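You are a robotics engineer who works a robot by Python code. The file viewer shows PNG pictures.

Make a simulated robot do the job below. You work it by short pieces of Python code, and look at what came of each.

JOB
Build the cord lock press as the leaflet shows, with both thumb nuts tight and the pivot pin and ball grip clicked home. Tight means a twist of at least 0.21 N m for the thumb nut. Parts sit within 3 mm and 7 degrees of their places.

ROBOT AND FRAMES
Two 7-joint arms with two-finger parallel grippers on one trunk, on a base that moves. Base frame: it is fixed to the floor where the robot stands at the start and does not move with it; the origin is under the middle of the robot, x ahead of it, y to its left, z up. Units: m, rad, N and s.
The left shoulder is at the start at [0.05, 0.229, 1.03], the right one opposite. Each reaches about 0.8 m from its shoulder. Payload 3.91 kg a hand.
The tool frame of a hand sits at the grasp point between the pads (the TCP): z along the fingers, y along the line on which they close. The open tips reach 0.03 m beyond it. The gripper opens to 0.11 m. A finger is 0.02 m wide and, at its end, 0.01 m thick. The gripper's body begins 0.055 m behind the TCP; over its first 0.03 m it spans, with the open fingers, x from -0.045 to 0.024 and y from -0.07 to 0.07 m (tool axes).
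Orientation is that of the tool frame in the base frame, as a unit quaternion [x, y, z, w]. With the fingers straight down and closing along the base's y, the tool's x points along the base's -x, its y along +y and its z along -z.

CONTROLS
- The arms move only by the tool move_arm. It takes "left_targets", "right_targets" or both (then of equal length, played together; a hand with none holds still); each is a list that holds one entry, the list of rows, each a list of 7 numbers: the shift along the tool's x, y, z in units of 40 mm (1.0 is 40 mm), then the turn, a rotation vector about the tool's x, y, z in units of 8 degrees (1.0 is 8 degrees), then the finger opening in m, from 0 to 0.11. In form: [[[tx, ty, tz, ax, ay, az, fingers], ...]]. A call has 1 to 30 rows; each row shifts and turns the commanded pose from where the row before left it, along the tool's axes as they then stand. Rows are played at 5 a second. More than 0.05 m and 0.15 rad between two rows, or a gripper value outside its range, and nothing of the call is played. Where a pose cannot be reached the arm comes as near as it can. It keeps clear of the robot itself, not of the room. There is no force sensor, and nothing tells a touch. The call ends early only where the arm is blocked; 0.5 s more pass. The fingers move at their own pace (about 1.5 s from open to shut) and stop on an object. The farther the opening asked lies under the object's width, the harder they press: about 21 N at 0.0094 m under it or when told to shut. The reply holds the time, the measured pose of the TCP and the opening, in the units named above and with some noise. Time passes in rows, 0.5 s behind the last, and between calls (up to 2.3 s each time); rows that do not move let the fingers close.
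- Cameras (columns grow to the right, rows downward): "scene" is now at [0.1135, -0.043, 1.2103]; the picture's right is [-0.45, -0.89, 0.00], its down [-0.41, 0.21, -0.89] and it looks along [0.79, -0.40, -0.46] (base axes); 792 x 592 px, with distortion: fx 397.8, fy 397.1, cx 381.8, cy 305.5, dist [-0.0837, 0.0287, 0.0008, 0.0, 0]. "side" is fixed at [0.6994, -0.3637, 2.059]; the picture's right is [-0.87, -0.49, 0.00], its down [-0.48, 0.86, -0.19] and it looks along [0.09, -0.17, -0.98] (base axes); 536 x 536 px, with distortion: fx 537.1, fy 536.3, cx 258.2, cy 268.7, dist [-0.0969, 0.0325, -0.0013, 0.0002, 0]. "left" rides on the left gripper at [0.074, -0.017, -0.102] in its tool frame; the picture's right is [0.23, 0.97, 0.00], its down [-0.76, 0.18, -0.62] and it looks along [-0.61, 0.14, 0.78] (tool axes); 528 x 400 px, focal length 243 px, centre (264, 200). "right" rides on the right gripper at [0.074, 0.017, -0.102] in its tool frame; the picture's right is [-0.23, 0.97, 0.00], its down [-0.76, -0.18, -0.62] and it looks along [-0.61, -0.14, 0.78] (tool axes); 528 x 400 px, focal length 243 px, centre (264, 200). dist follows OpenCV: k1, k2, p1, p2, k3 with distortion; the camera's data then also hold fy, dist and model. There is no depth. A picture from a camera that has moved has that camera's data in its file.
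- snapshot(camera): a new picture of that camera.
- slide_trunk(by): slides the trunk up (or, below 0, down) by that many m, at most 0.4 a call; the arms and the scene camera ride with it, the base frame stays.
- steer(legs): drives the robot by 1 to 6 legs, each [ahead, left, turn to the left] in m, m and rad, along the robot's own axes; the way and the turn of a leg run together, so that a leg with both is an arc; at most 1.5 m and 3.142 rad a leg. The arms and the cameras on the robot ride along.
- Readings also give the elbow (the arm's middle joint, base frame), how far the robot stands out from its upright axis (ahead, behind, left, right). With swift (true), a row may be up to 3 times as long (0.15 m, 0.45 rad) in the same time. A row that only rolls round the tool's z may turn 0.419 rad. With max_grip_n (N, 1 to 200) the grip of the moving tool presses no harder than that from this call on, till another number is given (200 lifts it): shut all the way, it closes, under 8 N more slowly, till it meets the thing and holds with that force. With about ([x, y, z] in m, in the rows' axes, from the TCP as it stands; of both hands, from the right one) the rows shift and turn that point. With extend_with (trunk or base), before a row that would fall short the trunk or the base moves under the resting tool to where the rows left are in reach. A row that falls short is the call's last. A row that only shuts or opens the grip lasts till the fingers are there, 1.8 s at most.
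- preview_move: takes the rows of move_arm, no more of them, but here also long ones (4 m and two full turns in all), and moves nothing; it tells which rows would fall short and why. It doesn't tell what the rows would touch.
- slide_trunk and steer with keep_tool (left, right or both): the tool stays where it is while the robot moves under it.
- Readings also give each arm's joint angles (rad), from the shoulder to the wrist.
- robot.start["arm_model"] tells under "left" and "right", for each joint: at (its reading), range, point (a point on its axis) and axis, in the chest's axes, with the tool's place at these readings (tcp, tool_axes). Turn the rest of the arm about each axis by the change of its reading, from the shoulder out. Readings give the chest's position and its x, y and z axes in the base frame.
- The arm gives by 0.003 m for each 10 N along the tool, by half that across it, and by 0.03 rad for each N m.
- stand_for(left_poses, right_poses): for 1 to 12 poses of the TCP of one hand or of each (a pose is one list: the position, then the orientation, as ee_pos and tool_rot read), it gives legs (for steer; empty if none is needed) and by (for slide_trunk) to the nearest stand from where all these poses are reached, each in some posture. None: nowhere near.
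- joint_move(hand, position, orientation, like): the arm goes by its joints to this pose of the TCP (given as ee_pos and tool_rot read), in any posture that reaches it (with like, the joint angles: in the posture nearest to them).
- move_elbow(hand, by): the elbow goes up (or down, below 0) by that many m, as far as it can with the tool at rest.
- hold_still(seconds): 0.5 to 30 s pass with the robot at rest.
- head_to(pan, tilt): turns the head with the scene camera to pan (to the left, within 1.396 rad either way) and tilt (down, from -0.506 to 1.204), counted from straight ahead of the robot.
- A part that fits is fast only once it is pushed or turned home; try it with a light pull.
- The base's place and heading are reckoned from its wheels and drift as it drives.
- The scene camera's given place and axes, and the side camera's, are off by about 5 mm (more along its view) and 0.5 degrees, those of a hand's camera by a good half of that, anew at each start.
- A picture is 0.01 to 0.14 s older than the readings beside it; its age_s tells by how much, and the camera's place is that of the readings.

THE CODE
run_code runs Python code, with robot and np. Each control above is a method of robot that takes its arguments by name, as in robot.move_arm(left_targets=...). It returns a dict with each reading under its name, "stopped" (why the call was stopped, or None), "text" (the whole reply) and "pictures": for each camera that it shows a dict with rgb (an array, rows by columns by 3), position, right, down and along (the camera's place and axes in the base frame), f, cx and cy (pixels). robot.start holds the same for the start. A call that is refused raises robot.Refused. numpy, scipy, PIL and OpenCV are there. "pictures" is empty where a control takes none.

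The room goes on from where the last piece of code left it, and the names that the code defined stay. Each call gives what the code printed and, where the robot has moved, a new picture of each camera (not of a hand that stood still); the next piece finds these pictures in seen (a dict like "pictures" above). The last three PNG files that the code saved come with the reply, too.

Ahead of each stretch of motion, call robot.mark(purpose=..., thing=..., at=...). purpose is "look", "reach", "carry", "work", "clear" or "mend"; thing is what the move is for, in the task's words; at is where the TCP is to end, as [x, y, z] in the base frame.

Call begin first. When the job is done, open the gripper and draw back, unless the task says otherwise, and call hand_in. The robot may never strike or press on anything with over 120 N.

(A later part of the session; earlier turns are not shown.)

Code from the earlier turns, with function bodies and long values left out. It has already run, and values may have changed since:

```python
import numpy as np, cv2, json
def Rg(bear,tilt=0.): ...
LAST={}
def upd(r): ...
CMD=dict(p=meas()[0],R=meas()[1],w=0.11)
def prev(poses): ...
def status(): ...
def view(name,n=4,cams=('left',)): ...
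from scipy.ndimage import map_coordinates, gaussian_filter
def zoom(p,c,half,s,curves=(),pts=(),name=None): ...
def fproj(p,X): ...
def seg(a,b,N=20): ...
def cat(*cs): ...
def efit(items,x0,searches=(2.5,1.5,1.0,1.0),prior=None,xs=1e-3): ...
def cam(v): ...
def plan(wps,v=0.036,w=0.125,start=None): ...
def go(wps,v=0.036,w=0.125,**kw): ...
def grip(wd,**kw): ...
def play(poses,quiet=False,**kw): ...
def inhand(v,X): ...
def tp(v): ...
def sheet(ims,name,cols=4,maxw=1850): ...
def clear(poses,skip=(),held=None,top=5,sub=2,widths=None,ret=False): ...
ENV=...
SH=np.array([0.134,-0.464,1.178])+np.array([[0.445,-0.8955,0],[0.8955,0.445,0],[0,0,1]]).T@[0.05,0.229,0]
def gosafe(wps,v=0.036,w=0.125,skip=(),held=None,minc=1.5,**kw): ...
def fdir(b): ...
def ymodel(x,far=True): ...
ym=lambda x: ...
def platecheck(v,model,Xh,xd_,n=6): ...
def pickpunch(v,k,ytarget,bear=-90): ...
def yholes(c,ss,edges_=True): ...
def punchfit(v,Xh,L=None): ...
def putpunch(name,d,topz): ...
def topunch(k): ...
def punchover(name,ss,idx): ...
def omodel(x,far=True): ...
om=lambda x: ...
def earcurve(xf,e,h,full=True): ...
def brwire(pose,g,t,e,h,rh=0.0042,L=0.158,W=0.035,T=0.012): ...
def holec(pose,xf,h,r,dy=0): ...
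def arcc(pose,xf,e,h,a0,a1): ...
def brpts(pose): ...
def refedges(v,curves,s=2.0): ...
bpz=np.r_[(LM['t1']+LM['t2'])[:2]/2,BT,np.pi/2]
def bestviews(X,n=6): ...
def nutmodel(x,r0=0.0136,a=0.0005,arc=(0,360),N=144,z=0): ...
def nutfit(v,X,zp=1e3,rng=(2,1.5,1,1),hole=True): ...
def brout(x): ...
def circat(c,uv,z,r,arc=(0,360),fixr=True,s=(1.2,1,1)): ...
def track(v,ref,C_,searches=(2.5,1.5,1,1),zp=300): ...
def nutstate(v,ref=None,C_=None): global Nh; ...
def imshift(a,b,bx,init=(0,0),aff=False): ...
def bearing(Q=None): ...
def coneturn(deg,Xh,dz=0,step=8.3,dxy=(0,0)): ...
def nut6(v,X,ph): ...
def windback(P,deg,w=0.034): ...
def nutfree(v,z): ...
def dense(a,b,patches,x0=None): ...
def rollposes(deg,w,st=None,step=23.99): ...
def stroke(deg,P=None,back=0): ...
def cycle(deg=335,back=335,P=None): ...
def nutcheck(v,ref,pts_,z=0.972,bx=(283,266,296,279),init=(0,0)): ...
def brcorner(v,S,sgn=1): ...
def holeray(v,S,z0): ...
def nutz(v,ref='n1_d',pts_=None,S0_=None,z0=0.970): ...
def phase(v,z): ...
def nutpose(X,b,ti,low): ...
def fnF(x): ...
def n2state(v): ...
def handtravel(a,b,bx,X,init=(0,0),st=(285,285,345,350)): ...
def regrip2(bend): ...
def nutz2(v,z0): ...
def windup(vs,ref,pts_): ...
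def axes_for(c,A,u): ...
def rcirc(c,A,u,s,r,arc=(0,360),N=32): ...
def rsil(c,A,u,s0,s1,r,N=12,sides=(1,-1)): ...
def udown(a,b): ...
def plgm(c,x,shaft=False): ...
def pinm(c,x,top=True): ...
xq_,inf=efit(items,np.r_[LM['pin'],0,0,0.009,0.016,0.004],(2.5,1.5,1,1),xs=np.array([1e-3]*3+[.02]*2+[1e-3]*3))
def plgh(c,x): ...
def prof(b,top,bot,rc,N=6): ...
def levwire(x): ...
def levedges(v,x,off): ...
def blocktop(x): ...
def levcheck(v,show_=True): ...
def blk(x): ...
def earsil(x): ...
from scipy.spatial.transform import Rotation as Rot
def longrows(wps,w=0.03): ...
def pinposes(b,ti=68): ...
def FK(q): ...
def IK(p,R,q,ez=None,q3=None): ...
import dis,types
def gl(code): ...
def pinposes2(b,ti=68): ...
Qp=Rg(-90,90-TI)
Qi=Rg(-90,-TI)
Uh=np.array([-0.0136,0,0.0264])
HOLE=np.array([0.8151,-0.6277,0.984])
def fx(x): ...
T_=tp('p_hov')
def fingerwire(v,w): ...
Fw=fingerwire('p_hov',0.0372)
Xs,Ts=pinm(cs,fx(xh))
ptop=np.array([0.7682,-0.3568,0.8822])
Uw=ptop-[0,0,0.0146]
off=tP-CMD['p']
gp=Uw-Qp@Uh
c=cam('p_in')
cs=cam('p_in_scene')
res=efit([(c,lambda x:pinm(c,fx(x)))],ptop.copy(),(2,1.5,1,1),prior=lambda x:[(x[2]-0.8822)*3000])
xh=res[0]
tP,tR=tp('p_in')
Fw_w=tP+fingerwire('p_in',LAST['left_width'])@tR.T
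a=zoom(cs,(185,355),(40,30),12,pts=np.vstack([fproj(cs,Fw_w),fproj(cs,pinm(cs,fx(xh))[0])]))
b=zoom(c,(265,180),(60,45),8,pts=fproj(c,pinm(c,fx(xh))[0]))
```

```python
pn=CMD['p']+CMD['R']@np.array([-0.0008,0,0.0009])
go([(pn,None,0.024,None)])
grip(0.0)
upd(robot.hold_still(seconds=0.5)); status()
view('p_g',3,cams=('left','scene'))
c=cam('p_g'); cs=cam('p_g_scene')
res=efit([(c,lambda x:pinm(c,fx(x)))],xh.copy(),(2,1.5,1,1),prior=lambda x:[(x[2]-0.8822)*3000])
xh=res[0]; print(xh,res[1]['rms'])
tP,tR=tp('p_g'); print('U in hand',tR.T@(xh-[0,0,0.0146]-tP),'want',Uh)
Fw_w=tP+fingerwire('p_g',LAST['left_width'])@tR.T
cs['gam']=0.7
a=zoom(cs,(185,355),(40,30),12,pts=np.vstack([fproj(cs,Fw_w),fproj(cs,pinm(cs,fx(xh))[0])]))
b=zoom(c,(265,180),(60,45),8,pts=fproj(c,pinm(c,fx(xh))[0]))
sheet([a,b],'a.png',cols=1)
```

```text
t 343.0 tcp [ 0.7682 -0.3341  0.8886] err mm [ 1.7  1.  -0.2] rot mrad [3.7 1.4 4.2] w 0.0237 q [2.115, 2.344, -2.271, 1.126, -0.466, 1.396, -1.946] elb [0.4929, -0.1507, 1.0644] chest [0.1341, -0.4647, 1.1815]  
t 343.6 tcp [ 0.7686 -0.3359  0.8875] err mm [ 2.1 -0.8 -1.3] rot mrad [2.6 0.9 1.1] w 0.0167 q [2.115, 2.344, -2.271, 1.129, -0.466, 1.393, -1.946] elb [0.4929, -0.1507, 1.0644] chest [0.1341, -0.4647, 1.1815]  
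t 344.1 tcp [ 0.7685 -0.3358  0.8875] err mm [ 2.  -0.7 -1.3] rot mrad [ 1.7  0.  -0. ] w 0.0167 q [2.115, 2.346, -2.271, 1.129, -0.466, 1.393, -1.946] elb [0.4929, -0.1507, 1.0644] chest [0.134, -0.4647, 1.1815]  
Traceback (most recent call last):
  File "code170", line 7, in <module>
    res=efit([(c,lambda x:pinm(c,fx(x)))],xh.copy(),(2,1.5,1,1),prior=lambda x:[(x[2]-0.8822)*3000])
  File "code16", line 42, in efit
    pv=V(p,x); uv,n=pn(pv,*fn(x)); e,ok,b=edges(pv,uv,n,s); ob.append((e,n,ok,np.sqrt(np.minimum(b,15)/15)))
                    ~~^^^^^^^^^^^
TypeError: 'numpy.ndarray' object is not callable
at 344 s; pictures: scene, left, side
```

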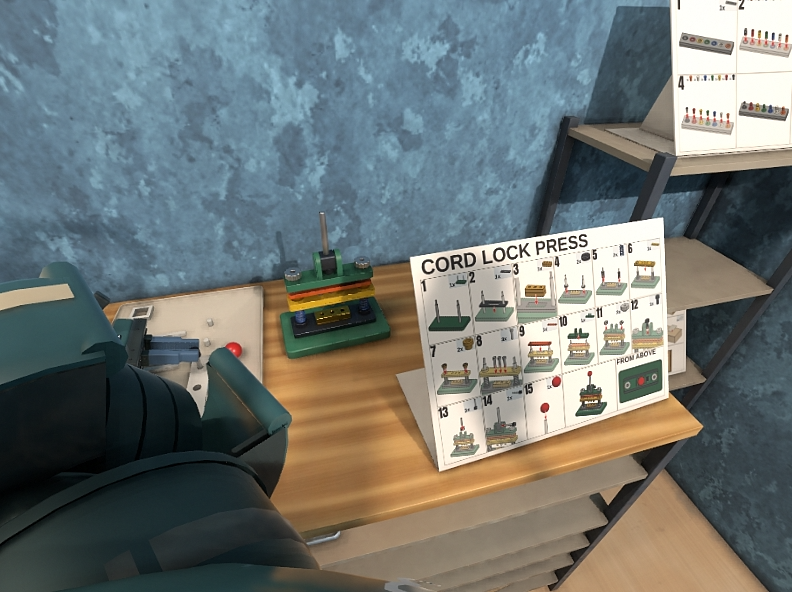

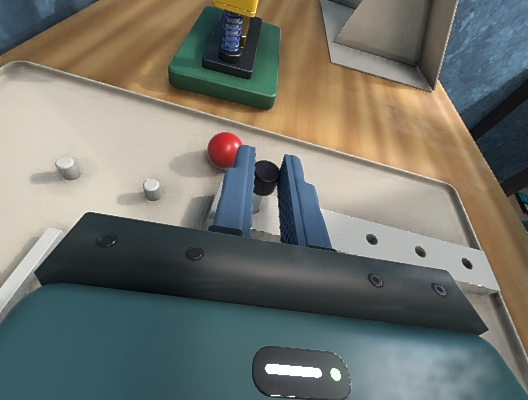

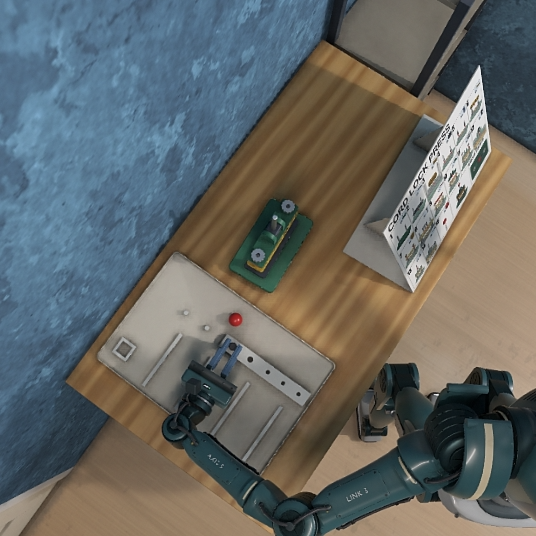

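```python
def pn(p,X,T):
    uv=fproj(p,X); t=fproj(p,X+T*1e-4)-uv; t/=np.linalg.norm(t,axis=1)[:,None]+1e-12
    return uv,np.c_[-t[:,1],t[:,0]]
c0_=cam('p_in')
res=efit([(c0_,lambda x:pinm(c0_,fx(x)))],ptop.copy(),(2,1.5,1,1),prior=lambda x:[(x[2]-0.8822)*3000]); print(res[0],res[1]['rms'])
USED=set()
for n_,f_ in list(globals().items()):
    if isinstance(f_,types.FunctionType) and f_.__code__.co_filename.startswith('code') and int(f_.__code__.co_filename[4:])<149:
        USED|=gl(f_.__code__)|{n_}
print(sorted(USED))
print([(n_,type(globals().get(n_)).__name__) for n_ in ['fx','hov','off','wp','a','b','res','ep','gp','xh','Fw','TI','Qp','Qi','Uh','Uw','HOLE','x0','uv','T_','tP','tR','allw','ptop','gl','mine','pp','QQ','Xs','Ts'] if n_ in USED])
```

```text
[ 0.7682 -0.3572  0.8823] 0.19563488278929456
['AM', 'BA', 'BE', 'BW', 'CMD', 'D0', 'ENV', 'EY', 'EZ', 'FL', 'FLAT', 'FP', 'FUV', 'HS', 'Image', 'ImageDraw', 'L0', 'LAST', 'LM', 'Lh', 'MR', 'MT', 'N2', 'NR', 'NW', 'Nh', 'OBS', 'P2', 'PH', 'PchipInterpolator', 'R', 'RAD', 'REF2', 'Rg', 'Rtool', 'RuntimeError', 'S0', 'S2_', 'SH', 'SIG', 'ST', 'ST2', 'T2', 'VIEWS', 'Xh', 'YC', 'YT', 'abs', 'accept', 'addobs', 'any', 'arcc', 'avg', 'axes_for', 'basepose', 'bearing', 'bestviews', 'blocktop', 'bool', 'box', 'boxpts', 'brcorner', 'brout', 'brpts', 'brwire', 'callable', 'cam', 'camK', 'camR', 'cat', 'circ', 'circat', 'circle', 'clear', 'coarse', 'coneturn', 'cornerz', 'crop', 'cv2', 'cycle', 'cylpts', 'cylsil', 'dense', 'dict', 'diemodel', 'drawfit', 'drift', 'earcurve', 'edges', 'efit', 'enumerate', 'f', 'fb', 'fdir', 'fitgrey', 'fitlm', 'fixcam', 'fk', 'float', 'fn', 'fnF', 'fproj', 'frame', 'gaussian_filter', 'gboxes', 'gm2', 'gm3', 'gnorm', 'go', 'gosafe', 'grads', 'greymodel', 'grip', 'handcam', 'handtravel', 'he_f',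 'holec', 'holeray', 'imshift', 'inhand', 'int', 'isinstance', 'lb', 'least_squares', 'len', 'levcheck', 'levedges', 'levwire', 'list', 'map_coordinates', 'max', 'meas', 'mid', 'min', 'mkcam', 'mount', 'n2state', 'np', 'nut6', 'nutcheck', 'nutfit', 'nutfree', 'nutmodel', 'nutpose', 'nutstate', 'nutz', 'nutz2', 'om', 'omodel', 'onplane', 'onz', 'padlines', 'phase', 'pickpunch', 'pickring', 'pinm', 'plan', 'platecheck', 'play', 'plgh', 'plgm', 'pn', 'pose6', 'postcurves', 'prev', 'print', 'prof', 'proj', 'pt_2', 'pt_d', 'punchfit', 'punchover', 'putpunch', 'quat', 'range', 'ray', 'rcirc', 'rect', 'rectc', 'refedges', 'refresh', 'regrip2', 'ringcheck', 'ringfit', 'ringpose', 'robot', 'rollposes', 'rot2', 'round', 'rsil', 'runBA', 'rvm', 's5', 'samp', 'sb', 'sc', 'scan', 'seg', 'set', 'sheet', 'shift', 'show', 'slide', 'sorted', 'status', 'str', 'stroke', 'sum', 'tcv', 'terr', 'toolcam', 'toolpose', 'topunch', 'torows', 'tp', 'tr', 'track', 'tri', 'tuple', 'udown', 'upd', 'view', 'windback', 'windup', 'xb', 'xh', 'yaw', 'yholes', 'ym', 'ymodel', 'z4', 'zip', 'zoom']
[('xh', 'ndarray')]
at 344 s; pictures: none, as the robot has not moved
```

```python
c=cam('p_g'); cs=cam('p_g_scene')
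tP,tR=tp('p_g')
c['gam']=0.6; cs['gam']=0.7
pth=np.array([0.7682,-0.3572,0.8823])
a=zoom(cs,(185,355),(40,30),12,pts=np.vstack([fproj(cs,tP+fingerwire('p_g',0.0167)@tR.T),fproj(cs,pinm(cs,fx(pth))[0])]))
b=zoom(c,(265,185),(40,40),12,pts=fproj(c,pinm(c,fx(pth))[0]))
sheet([a,b],'a.png',cols=1)
print(tR.T@(pth-[0,0,0.0146]-tP))
```

```text
[-0.0129 -0.0001  0.0264]
at 344 s; pictures: a.png
```

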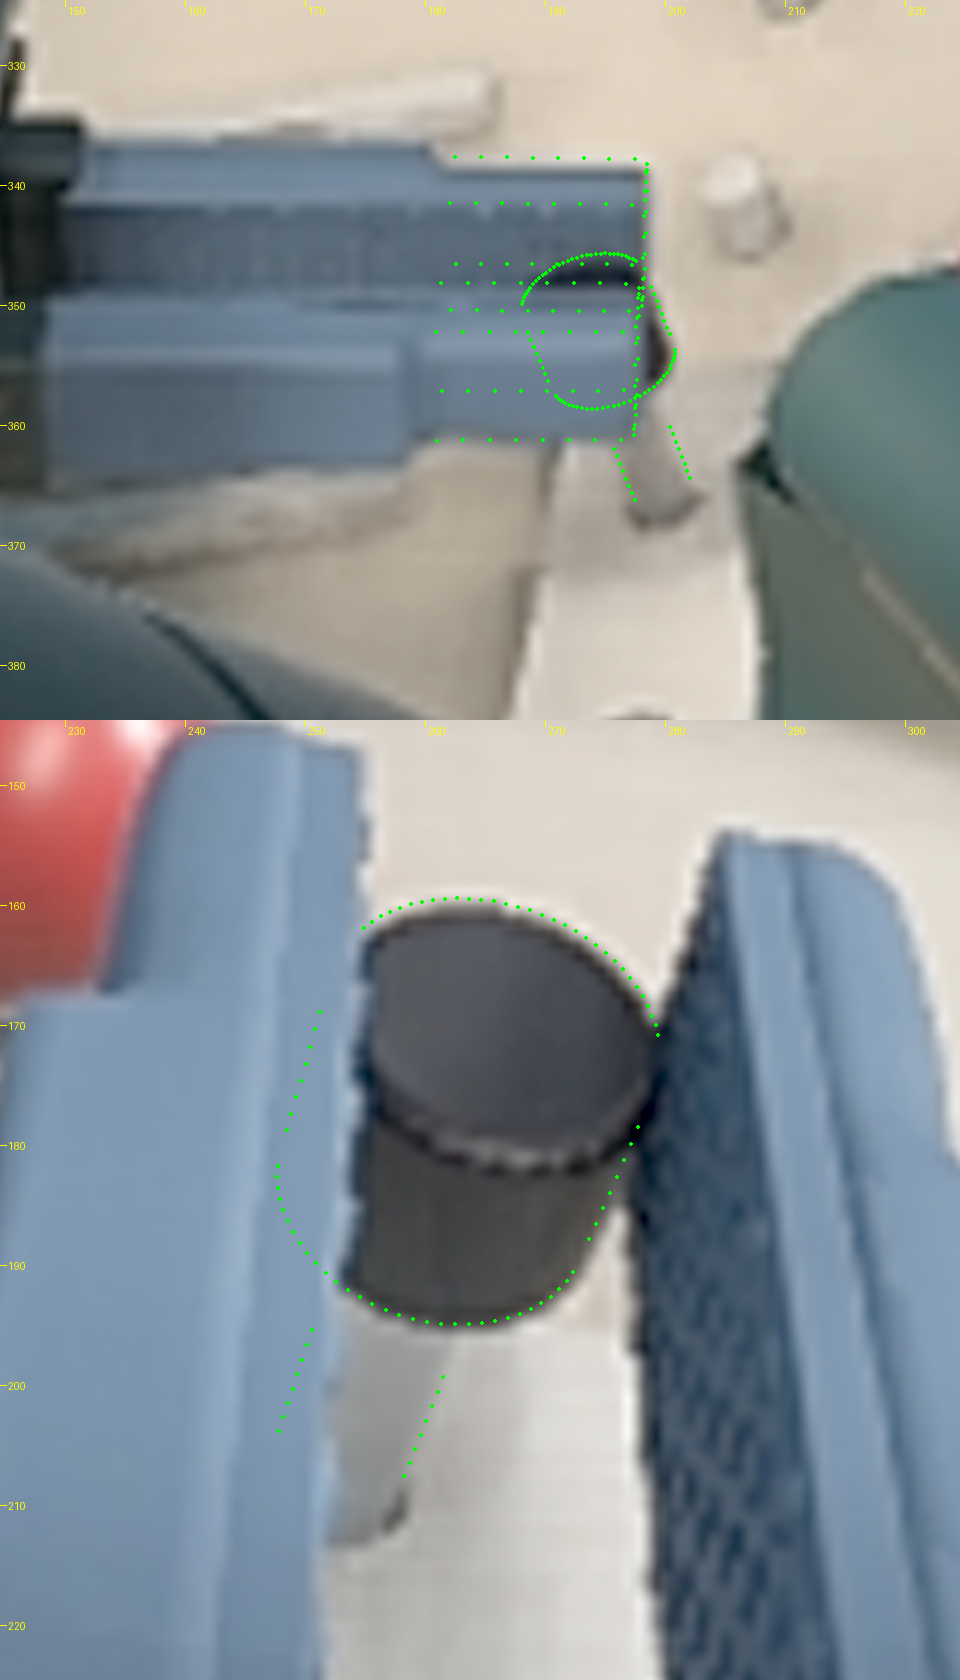

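```python
Uh=np.array([-0.0131,0,0.0262]); uh=tR.T@np.array([0,0,-1.0]); print(uh)
def pinpts(L=0.0455):
    e1=np.array([0,1.0,0]); e2=np.cross(uh,e1); out=[]
    for s in np.arange(-0.0146,L+1e-4,0.002):
        r_=0.0086 if s<=0 else 0.004
        for an in np.linspace(0,2*np.pi,12,endpoint=False): out.append(Uh+uh*s+r_*(np.cos(an)*e1+np.sin(an)*e2))
    return np.array(out)
HP=pinpts()
ENV.pop('pin',None)
ep=HOLE-Qi@Uh
pre=ep+np.array([0,-0.0455-0.010,0.008])-np.array([0.0015,-0.001,-0.001])
wp=[(CMD['p']+[0,0,0.028],None,None,0.016),(np.array([0.765,-0.40,1.00]),Rg(-90,58),None,None),(np.array([0.765,-0.55,1.085]),Rg(-90,28),None,None),(np.array([0.785,-0.675,1.075]),Rg(-90,-3),None,None),(pre+[0,-0.004,0.02],Qi,None,None),(pre,Qi,None,0.012)]
ps=plan(wp,v=0.034,w=0.11); print(len(ps))
clear(ps,skip=('rack',),held=HP)
clear(ps[3:],held=HP) if False else None
print(prev(ps))
for pp,QQ,_ in ps: print(np.round(pp,4), round(float(np.linalg.norm(pp-QQ[:,2]*0.19-SH)),3))
```

```text
[-0.9604 -0.      0.2787]
21
clear: [('nut2', 'tip-', np.float64(18.1), '42/42'), ('lever', 'fing-', np.float64(23.1), '27/42'), ('post2', 'tip-', np.float64(29.7), '42/42'), ('rails', 'box', np.float64(30.2), '1/42'), ('bracket', 'tip+', np.float64(32.7), '42/42')]
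{'stopped': None, 'text': 'every row is in reach', 'every row is in reach': '', 'pictures': {}}
[ 0.7665 -0.3351  0.8934] 0.532
[ 0.7665 -0.3351  0.9065] 0.526
[ 0.7664 -0.3369  0.9255] 0.514
[ 0.7659 -0.3532  0.9518] 0.489
[ 0.7652 -0.3787  0.98  ] 0.462
[ 0.765  -0.4038  1.0033] 0.441
[ 0.765  -0.4296  1.0246] 0.424
[ 0.765  -0.4582  1.046 ] 0.412
[ 0.765  -0.4882  1.0649] 0.407
[ 0.765  -0.518   1.0787] 0.408
[ 0.765  -0.546   1.0849] 0.413
[ 0.7657 -0.5724  1.0847] 0.423
[ 0.7681 -0.5991  1.0837] 0.438
[ 0.772  -0.6249  1.082 ] 0.458
[ 0.7771 -0.6487  1.0795] 0.482
[ 0.783  -0.6694  1.0762] 0.507
[ 0.794  -0.6881  1.066 ] 0.535
[ 0.8107 -0.7037  1.0431] 0.566
[ 0.8136 -0.7059  1.0275] 0.574
[ 0.8136 -0.704   1.0178] 0.572
[ 0.8136 -0.702   1.0146] 0.571
at 344 s; pictures: scene, side
```

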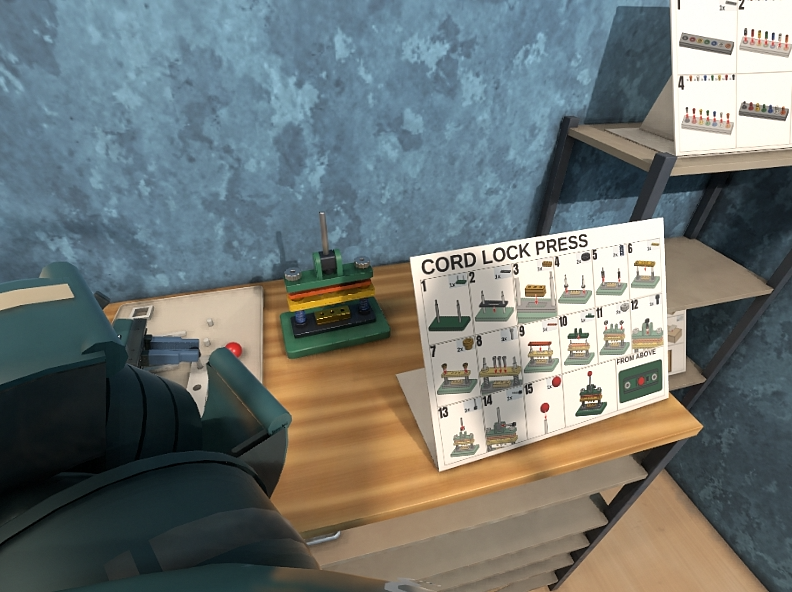

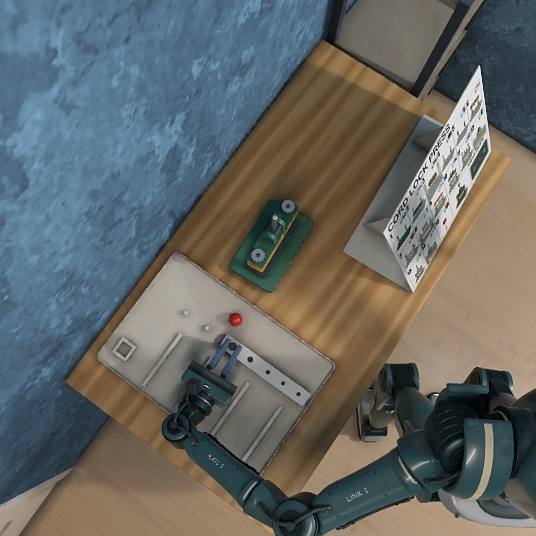

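```python
from scipy.spatial import cKDTree
def heldclear(ps,HPts,skip=()):
    out={}
    for k_,P_ in ENV.items():
        if k_ in skip: continue
        tr_=cKDTree(np.array(P_)); best=(9,0)
        for i in range(len(ps)-1):
            for al in (0.33,0.66,1.0):
                pp=ps[i][0]*(1-al)+ps[i+1][0]*al
                QQ=ps[i][1]@Rot.from_rotvec(al*Rot.from_matrix(ps[i][1].T@ps[i+1][1]).as_rotvec()).as_matrix()
                d=tr_.query(pp+HPts@QQ.T)[0].min()
                if d<best[0]: best=(d,i+1)
        out[k_]=best
    return [(k_,round(d*1e3,1),i) for k_,(d,i) in sorted(out.items(),key=lambda t:t[1][0])[:6]]
print(heldclear(ps,HP))
print(heldclear(ps[2:],HP))
```

```text
[('rack', np.float64(0.8), 1), ('bracket', np.float64(9.3), 20), ('nut2', np.float64(14.0), 20), ('lever', np.float64(19.6), 20), ('post2', np.float64(25.5), 20), ('plg', np.float64(28.6), 20)]
[('bracket', np.float64(9.3), 18), ('nut2', np.float64(14.0), 18), ('lever', np.float64(19.6), 18), ('post2', np.float64(25.5), 18), ('plg', np.float64(28.6), 18), ('rack', np.float64(29.5), 1)]
at 344 s; pictures: none, as the robot has not moved
```

```python
robot.mark(purpose='carry',thing='pivot pin',at=[float(a) for a in ep])
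play(ps)
upd(robot.hold_still(seconds=0.5)); status()
view('p_pre',4,cams=('left','scene'))
c=cam('p_pre'); cs=cam('p_pre_scene'); tP,tR=tp('p_pre')
c['gam']=0.7; cs['gam']=0.7
a=zoom(cs,(350,258),(45,30),12)
b=zoom(c,(262,200),(45,45),12)
sheet([a,b],'a.png',cols=1)
```

```text
t 348.8 tcp [ 0.816  -0.7034  1.0114] err mm [ 2.4 -1.4 -3.2] rot mrad [ 0.1  2.  -4. ] w 0.0166 q [1.415, 0.853, -1.176, 0.857, -1.974, 1.951, -0.536] elb [0.6579, -0.5022, 1.1586] chest [0.1338, -0.4651, 1.1847]  
t 349.3 tcp [ 0.8161 -0.7033  1.0115] err mm [ 2.5 -1.3 -3.1] rot mrad [-1.3  0.6 -4.2] w 0.0166 q [1.415, 0.853, -1.176, 0.857, -1.974, 1.951, -0.536] elb [0.6579, -0.5022, 1.1586] chest [0.1338, -0.4649, 1.1847]
at 349 s; pictures: scene, left, side, a.png
```

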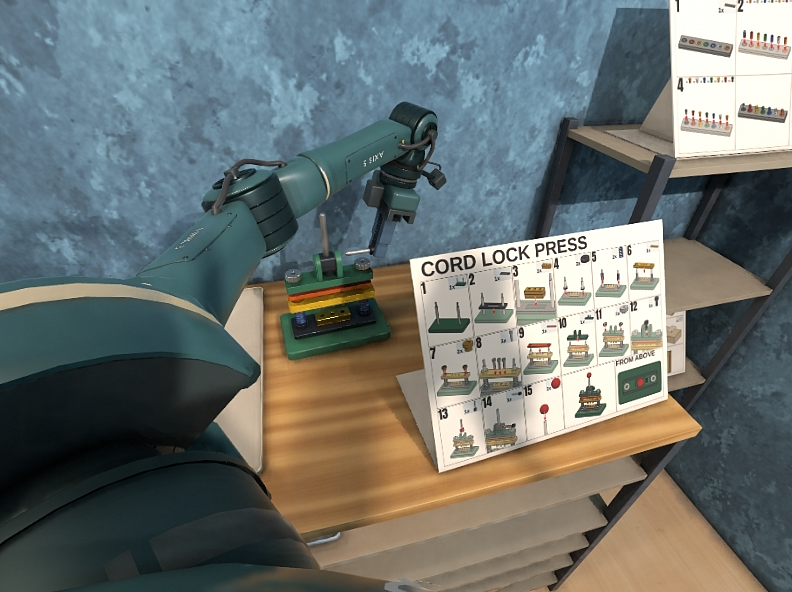

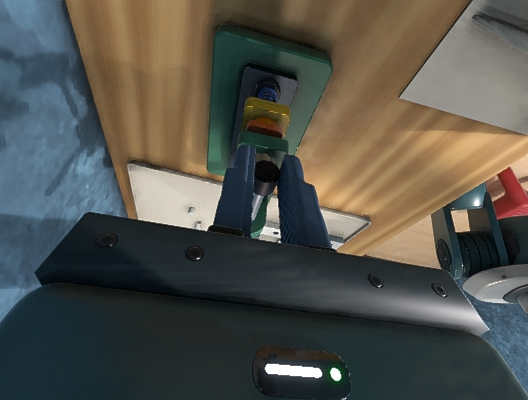

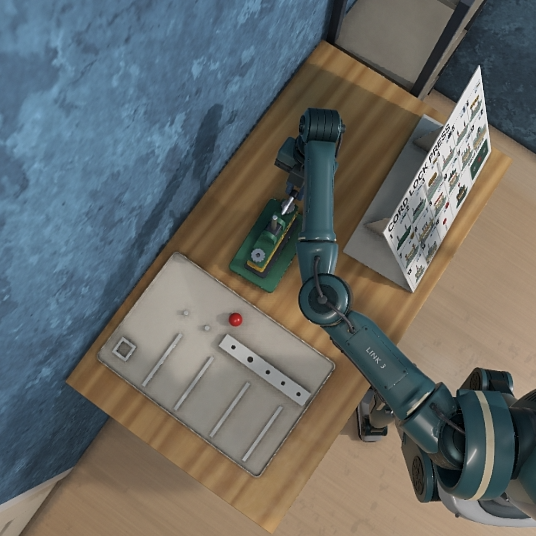

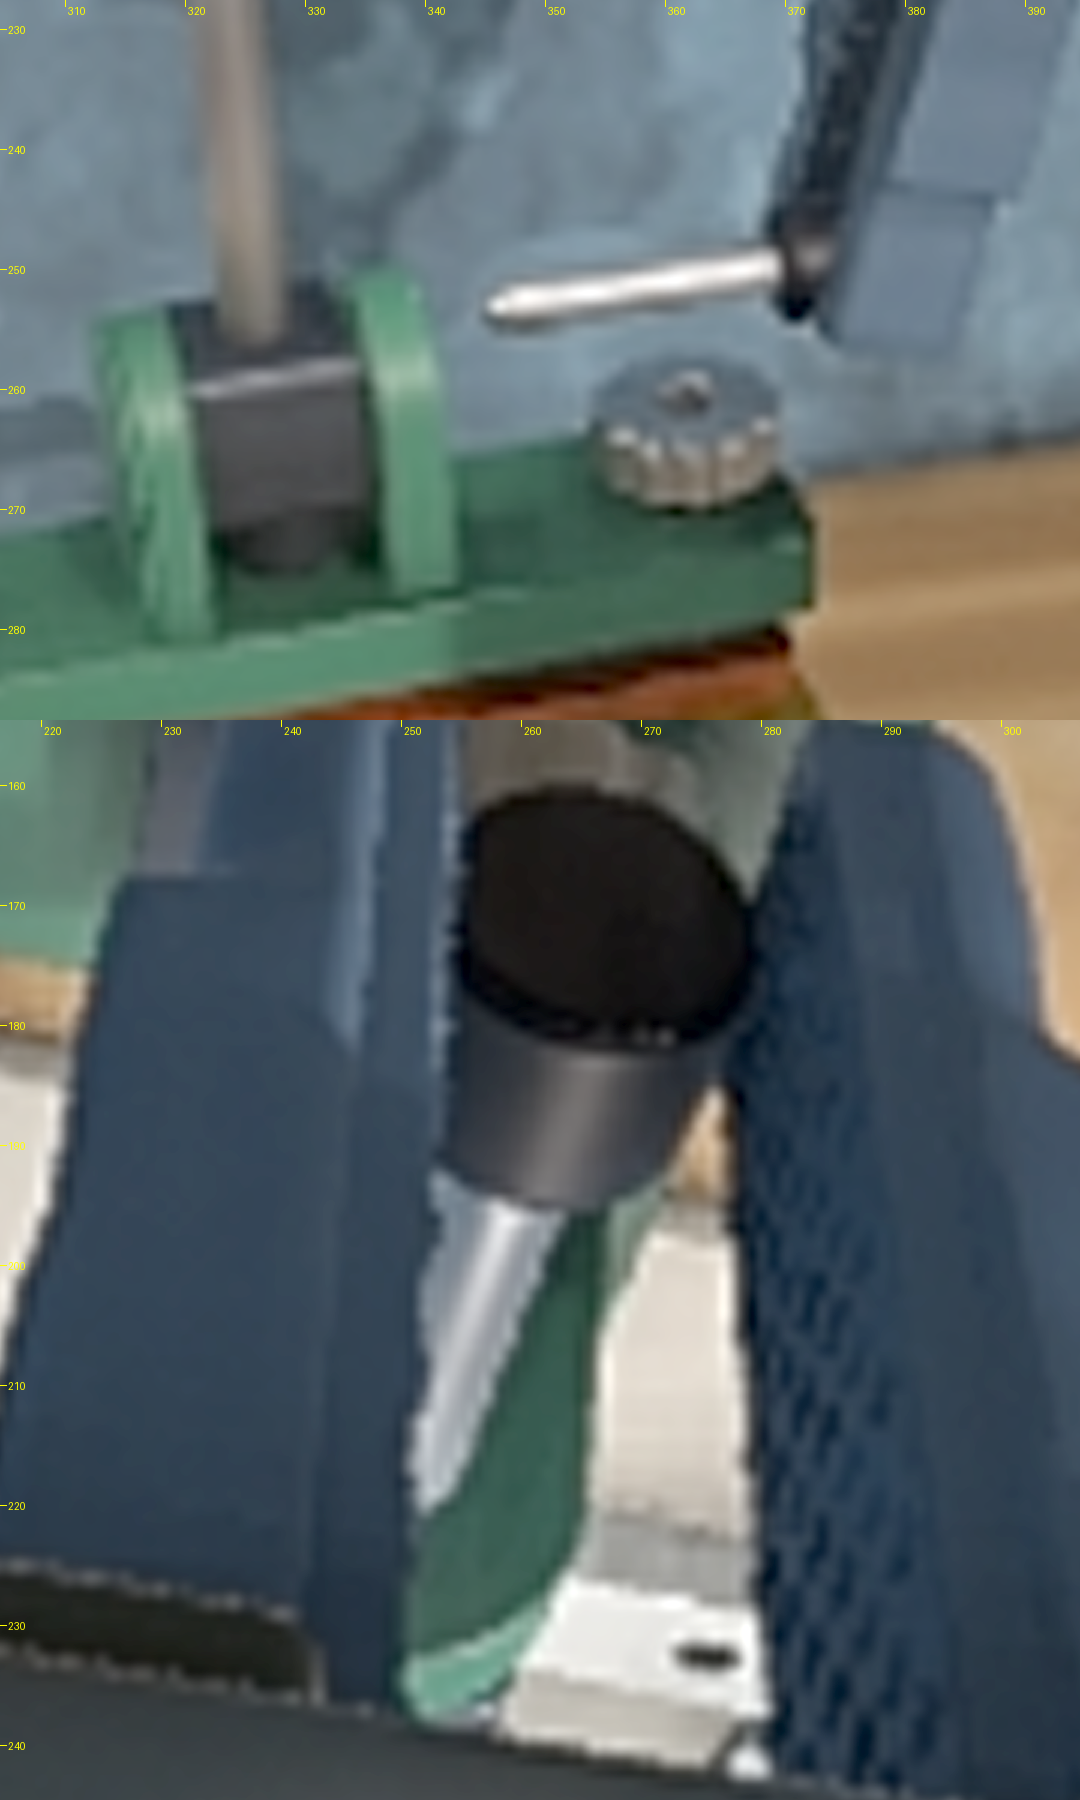

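```python
EYv=np.array([0,1.0,0])
def pinwire(cc,Uw_,uw_,L=0.0415):
    return cat(rsil(cc,Uw_,uw_,0.002,L-0.005,0.004,16),rcirc(cc,Uw_,uw_,0,0.0086),rcirc(cc,Uw_,uw_,-0.0146,0.0086))
Uw=tP+tR@Uh; uw=tR@uh; print(Uw,uw)
bw=brwire(bpz,0.0135,0.009,0.0155,0.029,L=0.155,W=0.0386,T=0.0135)
print(type(bw),len(bw))
def earwire(cc,x=0.8151,y=-0.6052,z=0.984):
    A=np.array([x,y,z]); return np.vstack([rcirc(cc,A,EYv,s,r_,(0,360),48)[0] for s,r_ in [(-0.0225,0.0155),(-0.0135,0.0155),(-0.0225,0.0045),(0.0135,0.0155),(0.0225,0.0155)]])
c['gam']=0.55
a=zoom(cs,(350,258),(45,30),12,pts=np.vstack([fproj(cs,pinwire(cs,Uw,uw)[0]),fproj(cs,earwire(cs))]))
b=zoom(c,(262,180),(50,65),9,curves=[fproj(c,np.array(w_)) for w_ in bw],pts=np.vstack([fproj(c,pinwire(c,Uw,uw)[0]),fproj(c,earwire(c))]))
a.save('a.png'); b.save('b.png')
zoom(c,(265,110),(80,95),7).save('c.png')
```

```text
[ 0.8152 -0.6823  0.9912] [ 0.0037  1.     -0.0047]
<class 'list'> 10
at 349 s; pictures: a.png, b.png, c.png
```

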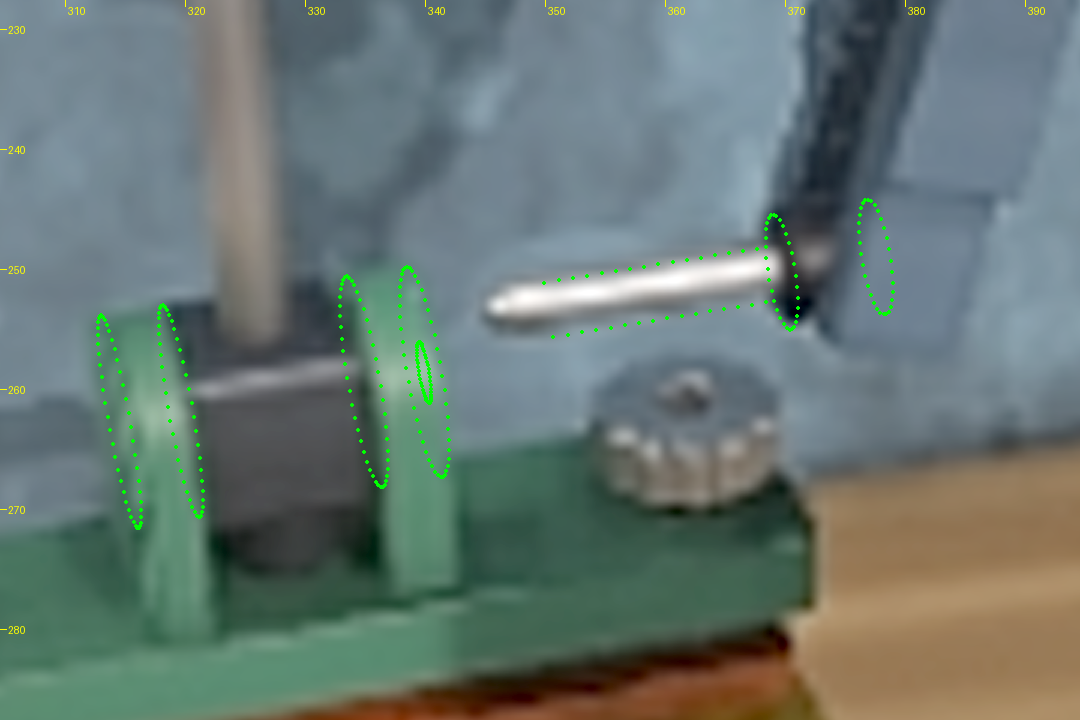

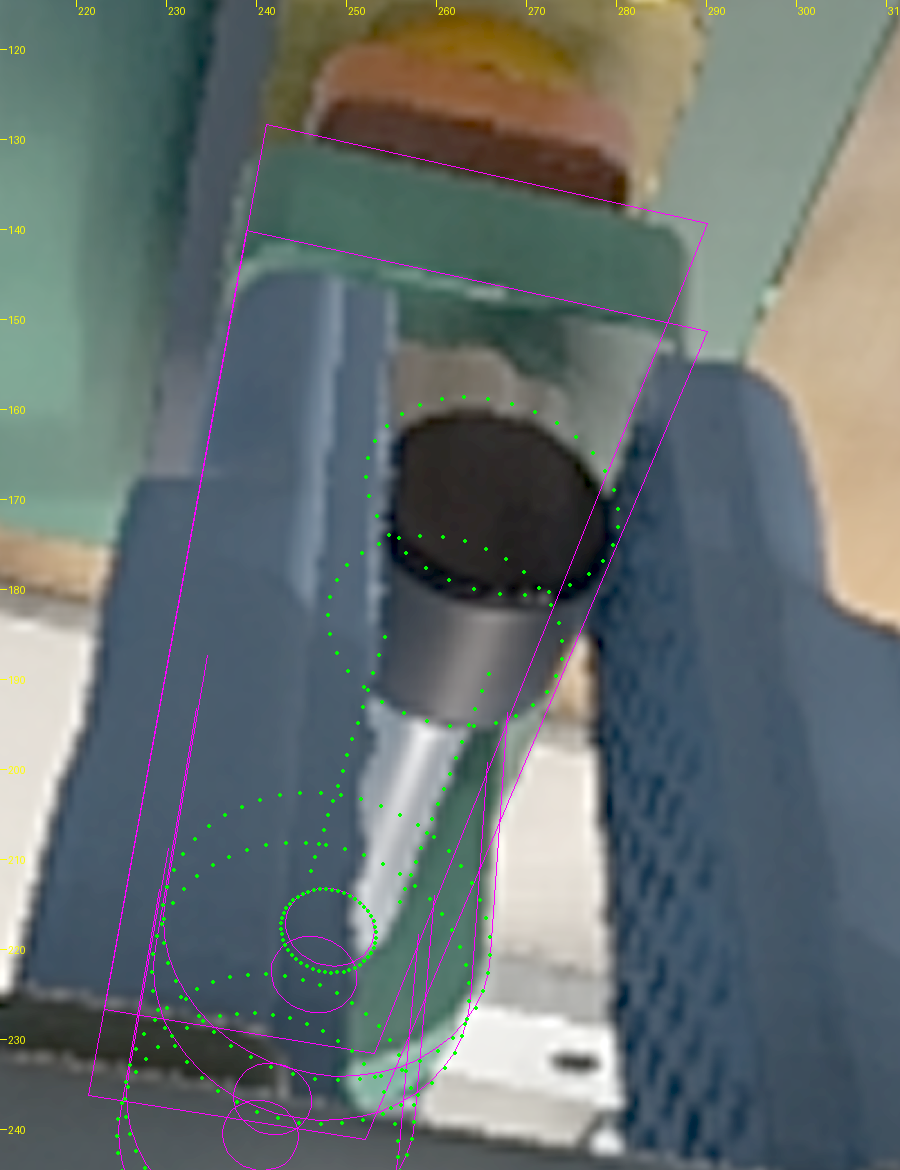

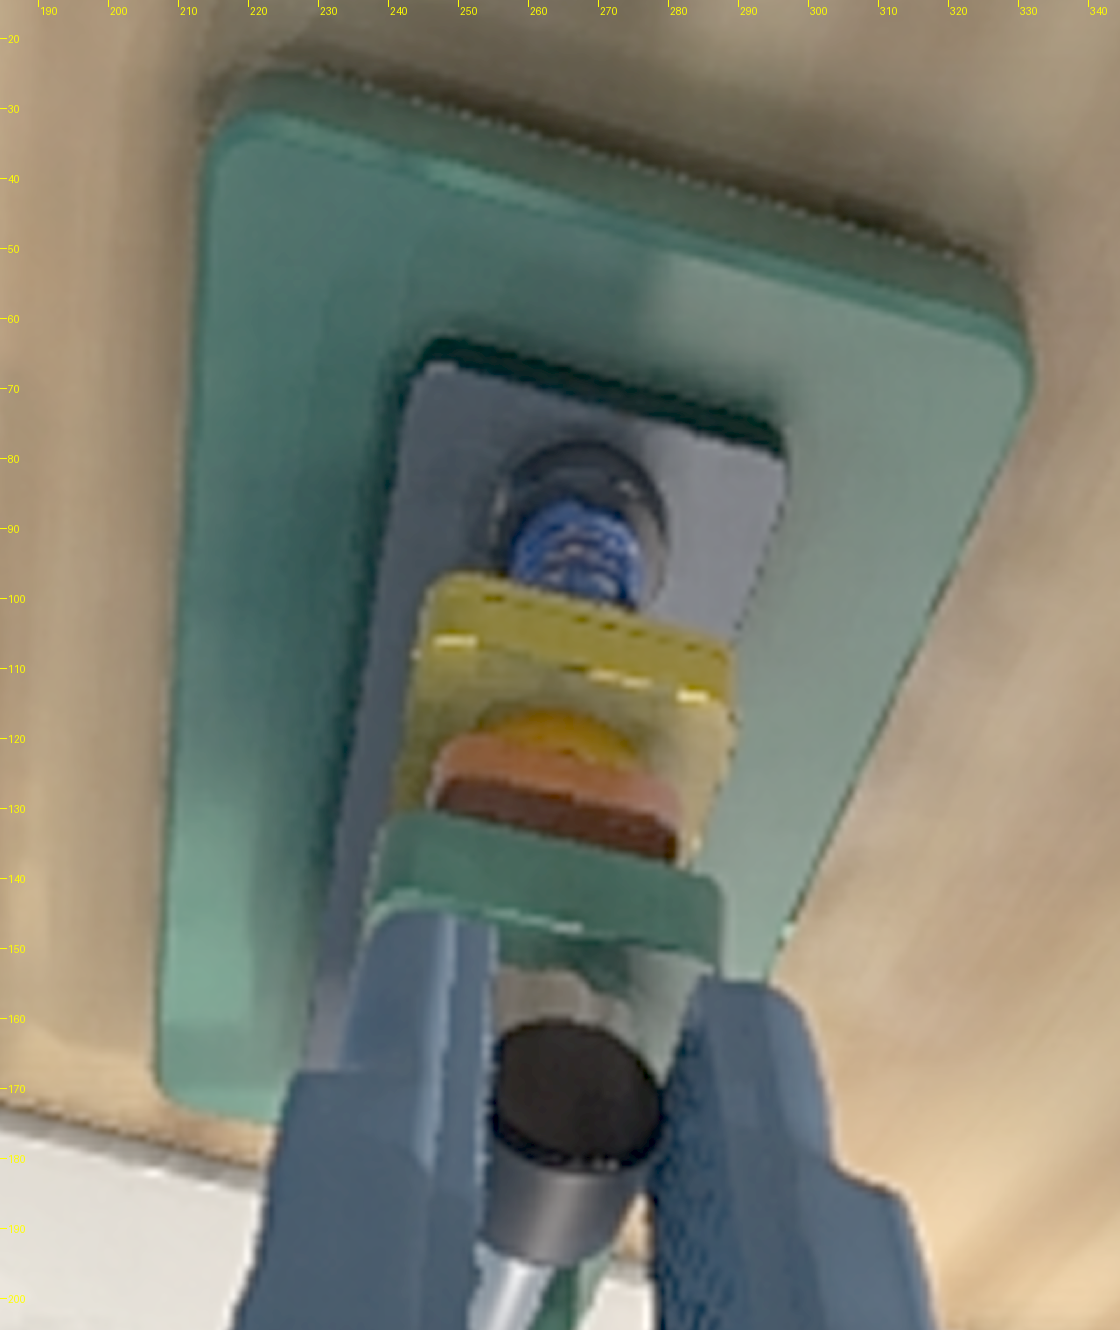

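```python
def pinstate(v,L0=0.002,L1=0.039,show=True):
    c=cam(v); cs=cam(v+'_scene'); tP,tR=tp(v)
    Uw=tP+tR@Uh; uw=tR@uh
    # how much of the shaft is outside the ear
    out=min(L1,(HOLE[1]-Uw[1])-0.005)
    def ax(x):
        u=uw+np.array([x[2],0,x[3]]); u/=np.linalg.norm(u); return Uw+np.array([x[0],0,x[1]]),u
    def fs(x):
        A,u=ax(x); return rsil(cs,A,u,0.004,out,0.004,20)
    sides=[s for s in (1,-1) if fproj(c,rsil(c,Uw,uw,0.02,0.021,0.004,1,(s,))[0])[0,0]>fproj(c,(Uw+uw*0.02)[None])[0,0]]
    def fh(x):
        A,u=ax(x); return rsil(c,A,u,0.012,min(L1,HOLE[1]-Uw[1]-0.002),0.004,20,tuple(sides))
    xs_,i1=efit([(cs,fs),(c,fh)],np.zeros(4),(1.5,1,1),prior=lambda x:[x[0]*500,x[2]*20,x[3]*5])
    A,u=ax(xs_)
    # ear: top silhouettes in the scene, right outline in the hand picture
    def es(x):
        E=np.array([0.8151+x[0],-0.6052,0.984+x[1]]); o=[]
        for s0,s1 in [(-0.021,-0.015),(0.015,0.021)]:
            X,T=rsil(cs,E,EYv,s0,s1,0.0155,6); k=X[:,2]>E[2]; o.append((X[k],T[k]))
        return cat(*o)
    def eh(x):
        E=np.array([0.8151+x[0],-0.6052,0.984+x[1]])
        return seg(E+[-0.0155,-0.0222,-0.016],E+[-0.0155,-0.0222,-0.001],12)
    xe,i2=efit([(cs,es),(c,eh)],np.zeros(2),(1.5,1,1))
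    E=np.array([0.8151+xe[0],-0.6277,0.984+xe[1]])
    at=A+u*(E[1]-A[1])/u[1]; tip=A+u*0.0445
    print(v,'U',np.round(A,4),'dir',np.round(u,4),'tip',np.round(tip,4),'hole',np.round(E,4),'| tip-hole mm',np.round((tip-E)*1e3,1),'axis at face mm',np.round((at-E)*1e3,1),'rms %.2f %.2f'%(i1['rms'],i2['rms']))
    if show:
        cs['gam']=0.7; c['gam']=0.55
        a=zoom(cs,(350,258),(45,25),12,pts=np.vstack([fproj(cs,fs(xs_)[0]),fproj(cs,es(xe)[0]),fproj(cs,tip[None])]))
        b=zoom(c,(262,200),(45,42),12,pts=np.vstack([fproj(c,fh(xs_)[0]),fproj(c,eh(xe)[0])]))
        sheet([a,b],'a.png',cols=1)
    return A,u,E
A_,u_,E_=pinstate('p_pre')
```

```text
p_pre U [ 0.815  -0.6823  0.9905] dir [0.0125 0.9998 0.0148] tip [ 0.8155 -0.6378  0.9911] hole [ 0.8156 -0.6277  0.9838] | tip-hole mm [ -0.  -10.1   7.4] axis at face mm [0.1 0.  7.5] rms 0.16 0.12
at 349 s; pictures: a.png
```

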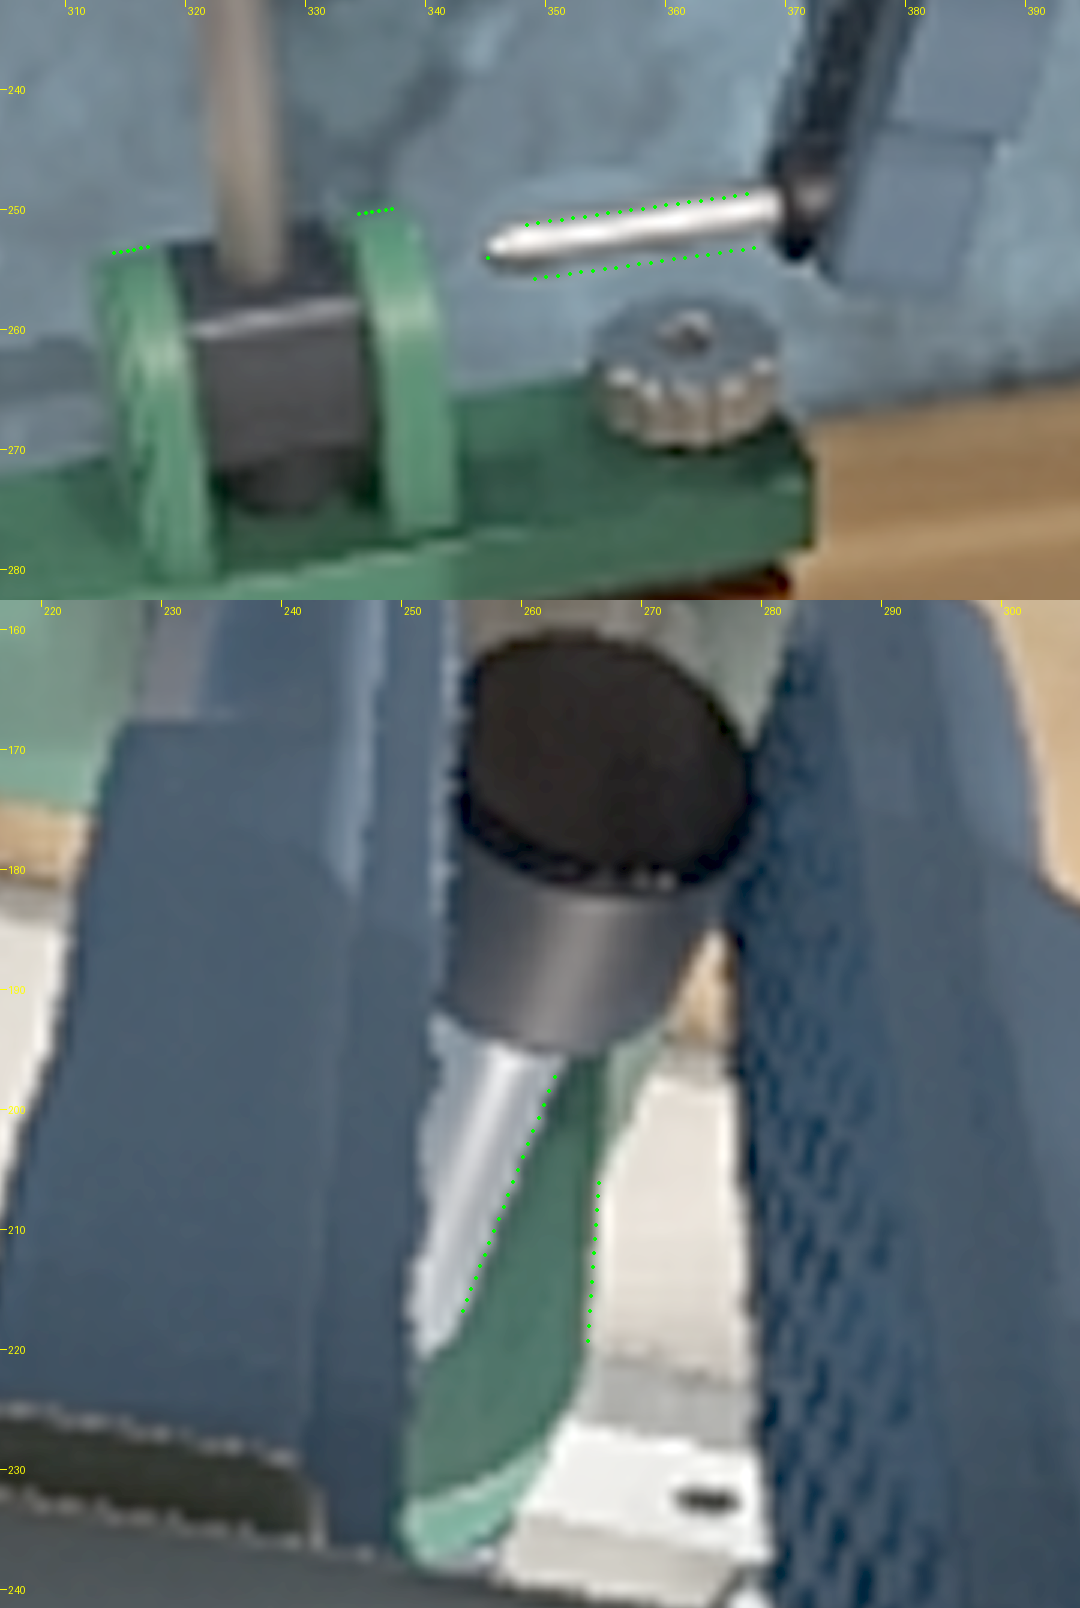

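```python
import matplotlib; matplotlib.use('Agg')
```

```text
Traceback (most recent call last):
  File "code178", line 1, in <module>
    import matplotlib; matplotlib.use('Agg')
    ^^^^^^^^^^^^^^^^^
ModuleNotFoundError: No module named 'matplotlib'
at 349 s; pictures: none, as the robot has not moved
```

```python
def zprof(cc,pts,dzs):
    im=np.asarray(cc['f32'] if cc['f32'].ndim==3 else cc['rgb'],float); out=[]
    for dz in dzs:
        uv=fproj(cc,pts+[0,0,dz]); out.append([map_coordinates(im[...,k],[uv[:,1],uv[:,0]],order=3).mean() for k in range(3)])
    return np.array(out)
cs=cam('p_pre_scene'); tP,tR=tp('p_pre'); Uw=tP+tR@Uh
print(cs['position'], cs['f32'].shape)
dzs=np.arange(-0.008,0.0081,0.0008)
for s0,s1 in [(0.005,0.018),(0.024,0.037)]:
    pts=np.array([Uw+EYv*s for s in np.linspace(s0,s1,12)])
    pr=zprof(cs,pts,dzs); print('s',s0,s1)
    for dz,p_ in zip(dzs,pr): print('  %5.1f'%(dz*1e3),np.round(p_).astype(int),' b-r %.1f'%(p_[2]-p_[0]))
    ch=pr[:,2]-pr[:,0]; bg=np.linspace(ch[:2].mean(),ch[-2:].mean(),len(ch)); wgt=np.clip(bg-ch,0,None)
    print(' centre',(wgt*dzs).sum()/wgt.sum()*1e3)
```

```text
[ 0.2213 -0.5141  1.3464] (592, 792, 3)
s 0.005 0.018
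   -8.0 [ 90 113 128]  b-r 37.1
   -7.2 [ 91 113 128]  b-r 36.6
   -6.4 [ 94 115 129]  b-r 35.1
   -5.6 [ 96 116 129]  b-r 32.3
   -4.8 [ 97 114 125]  b-r 28.2
   -4.0 [ 92 106 115]  b-r 22.7
   -3.2 [ 87  97 103]  b-r 16.1
   -2.4 [88 93 97]  b-r 8.9
   -1.6 [104 105 106]  b-r 2.0
   -0.8 [138 136 134]  b-r -3.3
    0.0 [185 181 179]  b-r -5.9
    0.8 [229 225 223]  b-r -6.2
    1.6 [250 247 245]  b-r -5.3
    2.4 [236 234 232]  b-r -3.8
    3.2 [196 195 195]  b-r -1.1
    4.0 [149 151 153]  b-r 3.8
    4.8 [113 119 123]  b-r 10.2
    5.6 [ 94 104 110]  b-r 16.9
    6.4 [ 89 103 112]  b-r 22.8
    7.2 [ 90 107 118]  b-r 27.7
    8.0 [ 91 111 123]  b-r 31.6
 centre 0.8287314946441895
s 0.024 0.037
   -8.0 [ 96 121 136]  b-r 40.0
   -7.2 [ 98 123 137]  b-r 39.2
   -6.4 [102 126 139]  b-r 37.6
   -5.6 [105 127 139]  b-r 34.7
   -4.8 [104 124 134]  b-r 30.5
   -4.0 [ 97 114 122]  b-r 25.1
   -3.2 [ 87 100 106]  b-r 18.9
   -2.4 [81 89 93]  b-r 12.5
   -1.6 [86 91 93]  b-r 6.4
   -0.8 [112 114 114]  b-r 1.2
    0.0 [158 157 156]  b-r -2.4
    0.8 [209 206 205]  b-r -4.1
    1.6 [241 238 236]  b-r -4.3
    2.4 [239 237 236]  b-r -3.0
    3.2 [205 205 205]  b-r 0.1
    4.0 [157 160 162]  b-r 5.3
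    4.8 [117 125 129]  b-r 12.0
    5.6 [ 97 109 117]  b-r 19.3
    6.4 [ 94 110 120]  b-r 26.0
    7.2 [ 97 116 129]  b-r 31.5
    8.0 [100 122 136]  b-r 35.6
 centre 0.8923202196431294
at 349 s; pictures: none, as the robot has not moved
```

```python
def cross(dzs,ch,lo,hi):
    half=(lo+hi)/2; i=np.where((ch[:-1]-half)*(ch[1:]-half)<=0)[0]
    return [dzs[k]+(half-ch[k])/(ch[k+1]-ch[k])*(dzs[k+1]-dzs[k]) for k in i]
def scenez(v,xr=0.8152,verbose=False,srange=((0.005,0.018),(0.024,0.037))):
    cs=cam(v+'_scene'); tP,tR=tp(v); Uw=tP+tR@Uh; dzs=np.arange(-0.010,0.0101,0.0004); out=[]
    for s0,s1 in srange:
        pts=np.array([[xr,Uw[1]+s,Uw[2]] for s in np.linspace(s0,s1,12)])
        pr=zprof(cs,pts,dzs); ch=pr[:,2]-pr[:,0]; k=np.argmin(ch)
        up=cross(dzs[k:],ch[k:],ch[k],ch[-3:].mean()); dn=cross(dzs[:k+1],ch[:k+1],ch[k],ch[:3].mean())
        out.append((Uw[1]+(s0+s1)/2,Uw[2]+(up[0]+dn[-1])/2,up[0]-dn[-1]))
    ez=[]
    for s0,s1 in [(-0.020,-0.016),(0.016,0.020)]:
        E=np.array([xr,-0.6052,0.984]); X,T=rsil(cs,E,EYv,s0,s1,0.0155,6); X=X[X[:,2]>E[2]]
        d2=np.arange(-0.006,0.0061,0.0004); pr=zprof(cs,X,d2); ch=pr[:,1]-pr[:,2]
        if verbose: print(np.round(ch,1), np.round(pr.mean(1)))
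        ez.append(0.984+cross(d2,ch,ch[:3].mean(),ch[-3:].mean())[0])
    print('pin (y,z,width)',np.round(out,4).tolist(),'ears z',np.round(ez,4),'model U',np.round(Uw,4))
    return out,ez
o_,ez_=scenez('p_pre',verbose=True)
```

```text
[27.8 27.5 27.2 26.8 26.3 25.6 24.7 23.6 22.3 20.7 19.  17.2 15.1 12.9 10.6  8.3  6.   3.7  1.5 -0.5 -2.4 -4.  -5.3 -6.4 -7.3 -7.9 -8.3 -8.7 -8.9 -9.  -9.1] [95. 94. 93. 91. 90. 89. 88. 88. 88. 88. 87. 86. 84. 82. 79. 76. 73. 70. 67. 65. 63. 62. 63. 64. 65. 67. 68. 68. 68. 68. 67.]
[ 25.8  25.4  25.   24.4  23.7  22.9  21.9  20.7  19.3  17.7  15.8  13.7  11.4   8.9   6.3   3.7   1.2  -1.2  -3.3  -5.2  -6.9  -8.3  -9.4 -10.2 -10.8 -11.1
 -11.4 -11.5 -11.7 -11.8 -11.8] [ 85.  84.  83.  82.  81.  80.  79.  77.  75.  74.  73.  73.  75.  79.  84.  90.  96. 100. 103. 103. 103. 102. 101.  99.  99.  98.  98.  98.  98.  98.  98.]
pin (y,z,width) [[-0.6708, 0.9923, 0.0085], [-0.6518, 0.9923, 0.0085]] ears z [0.9838 0.9835] model U [ 0.8152 -0.6823  0.9912]
at 349 s; pictures: none, as the robot has not moved
```

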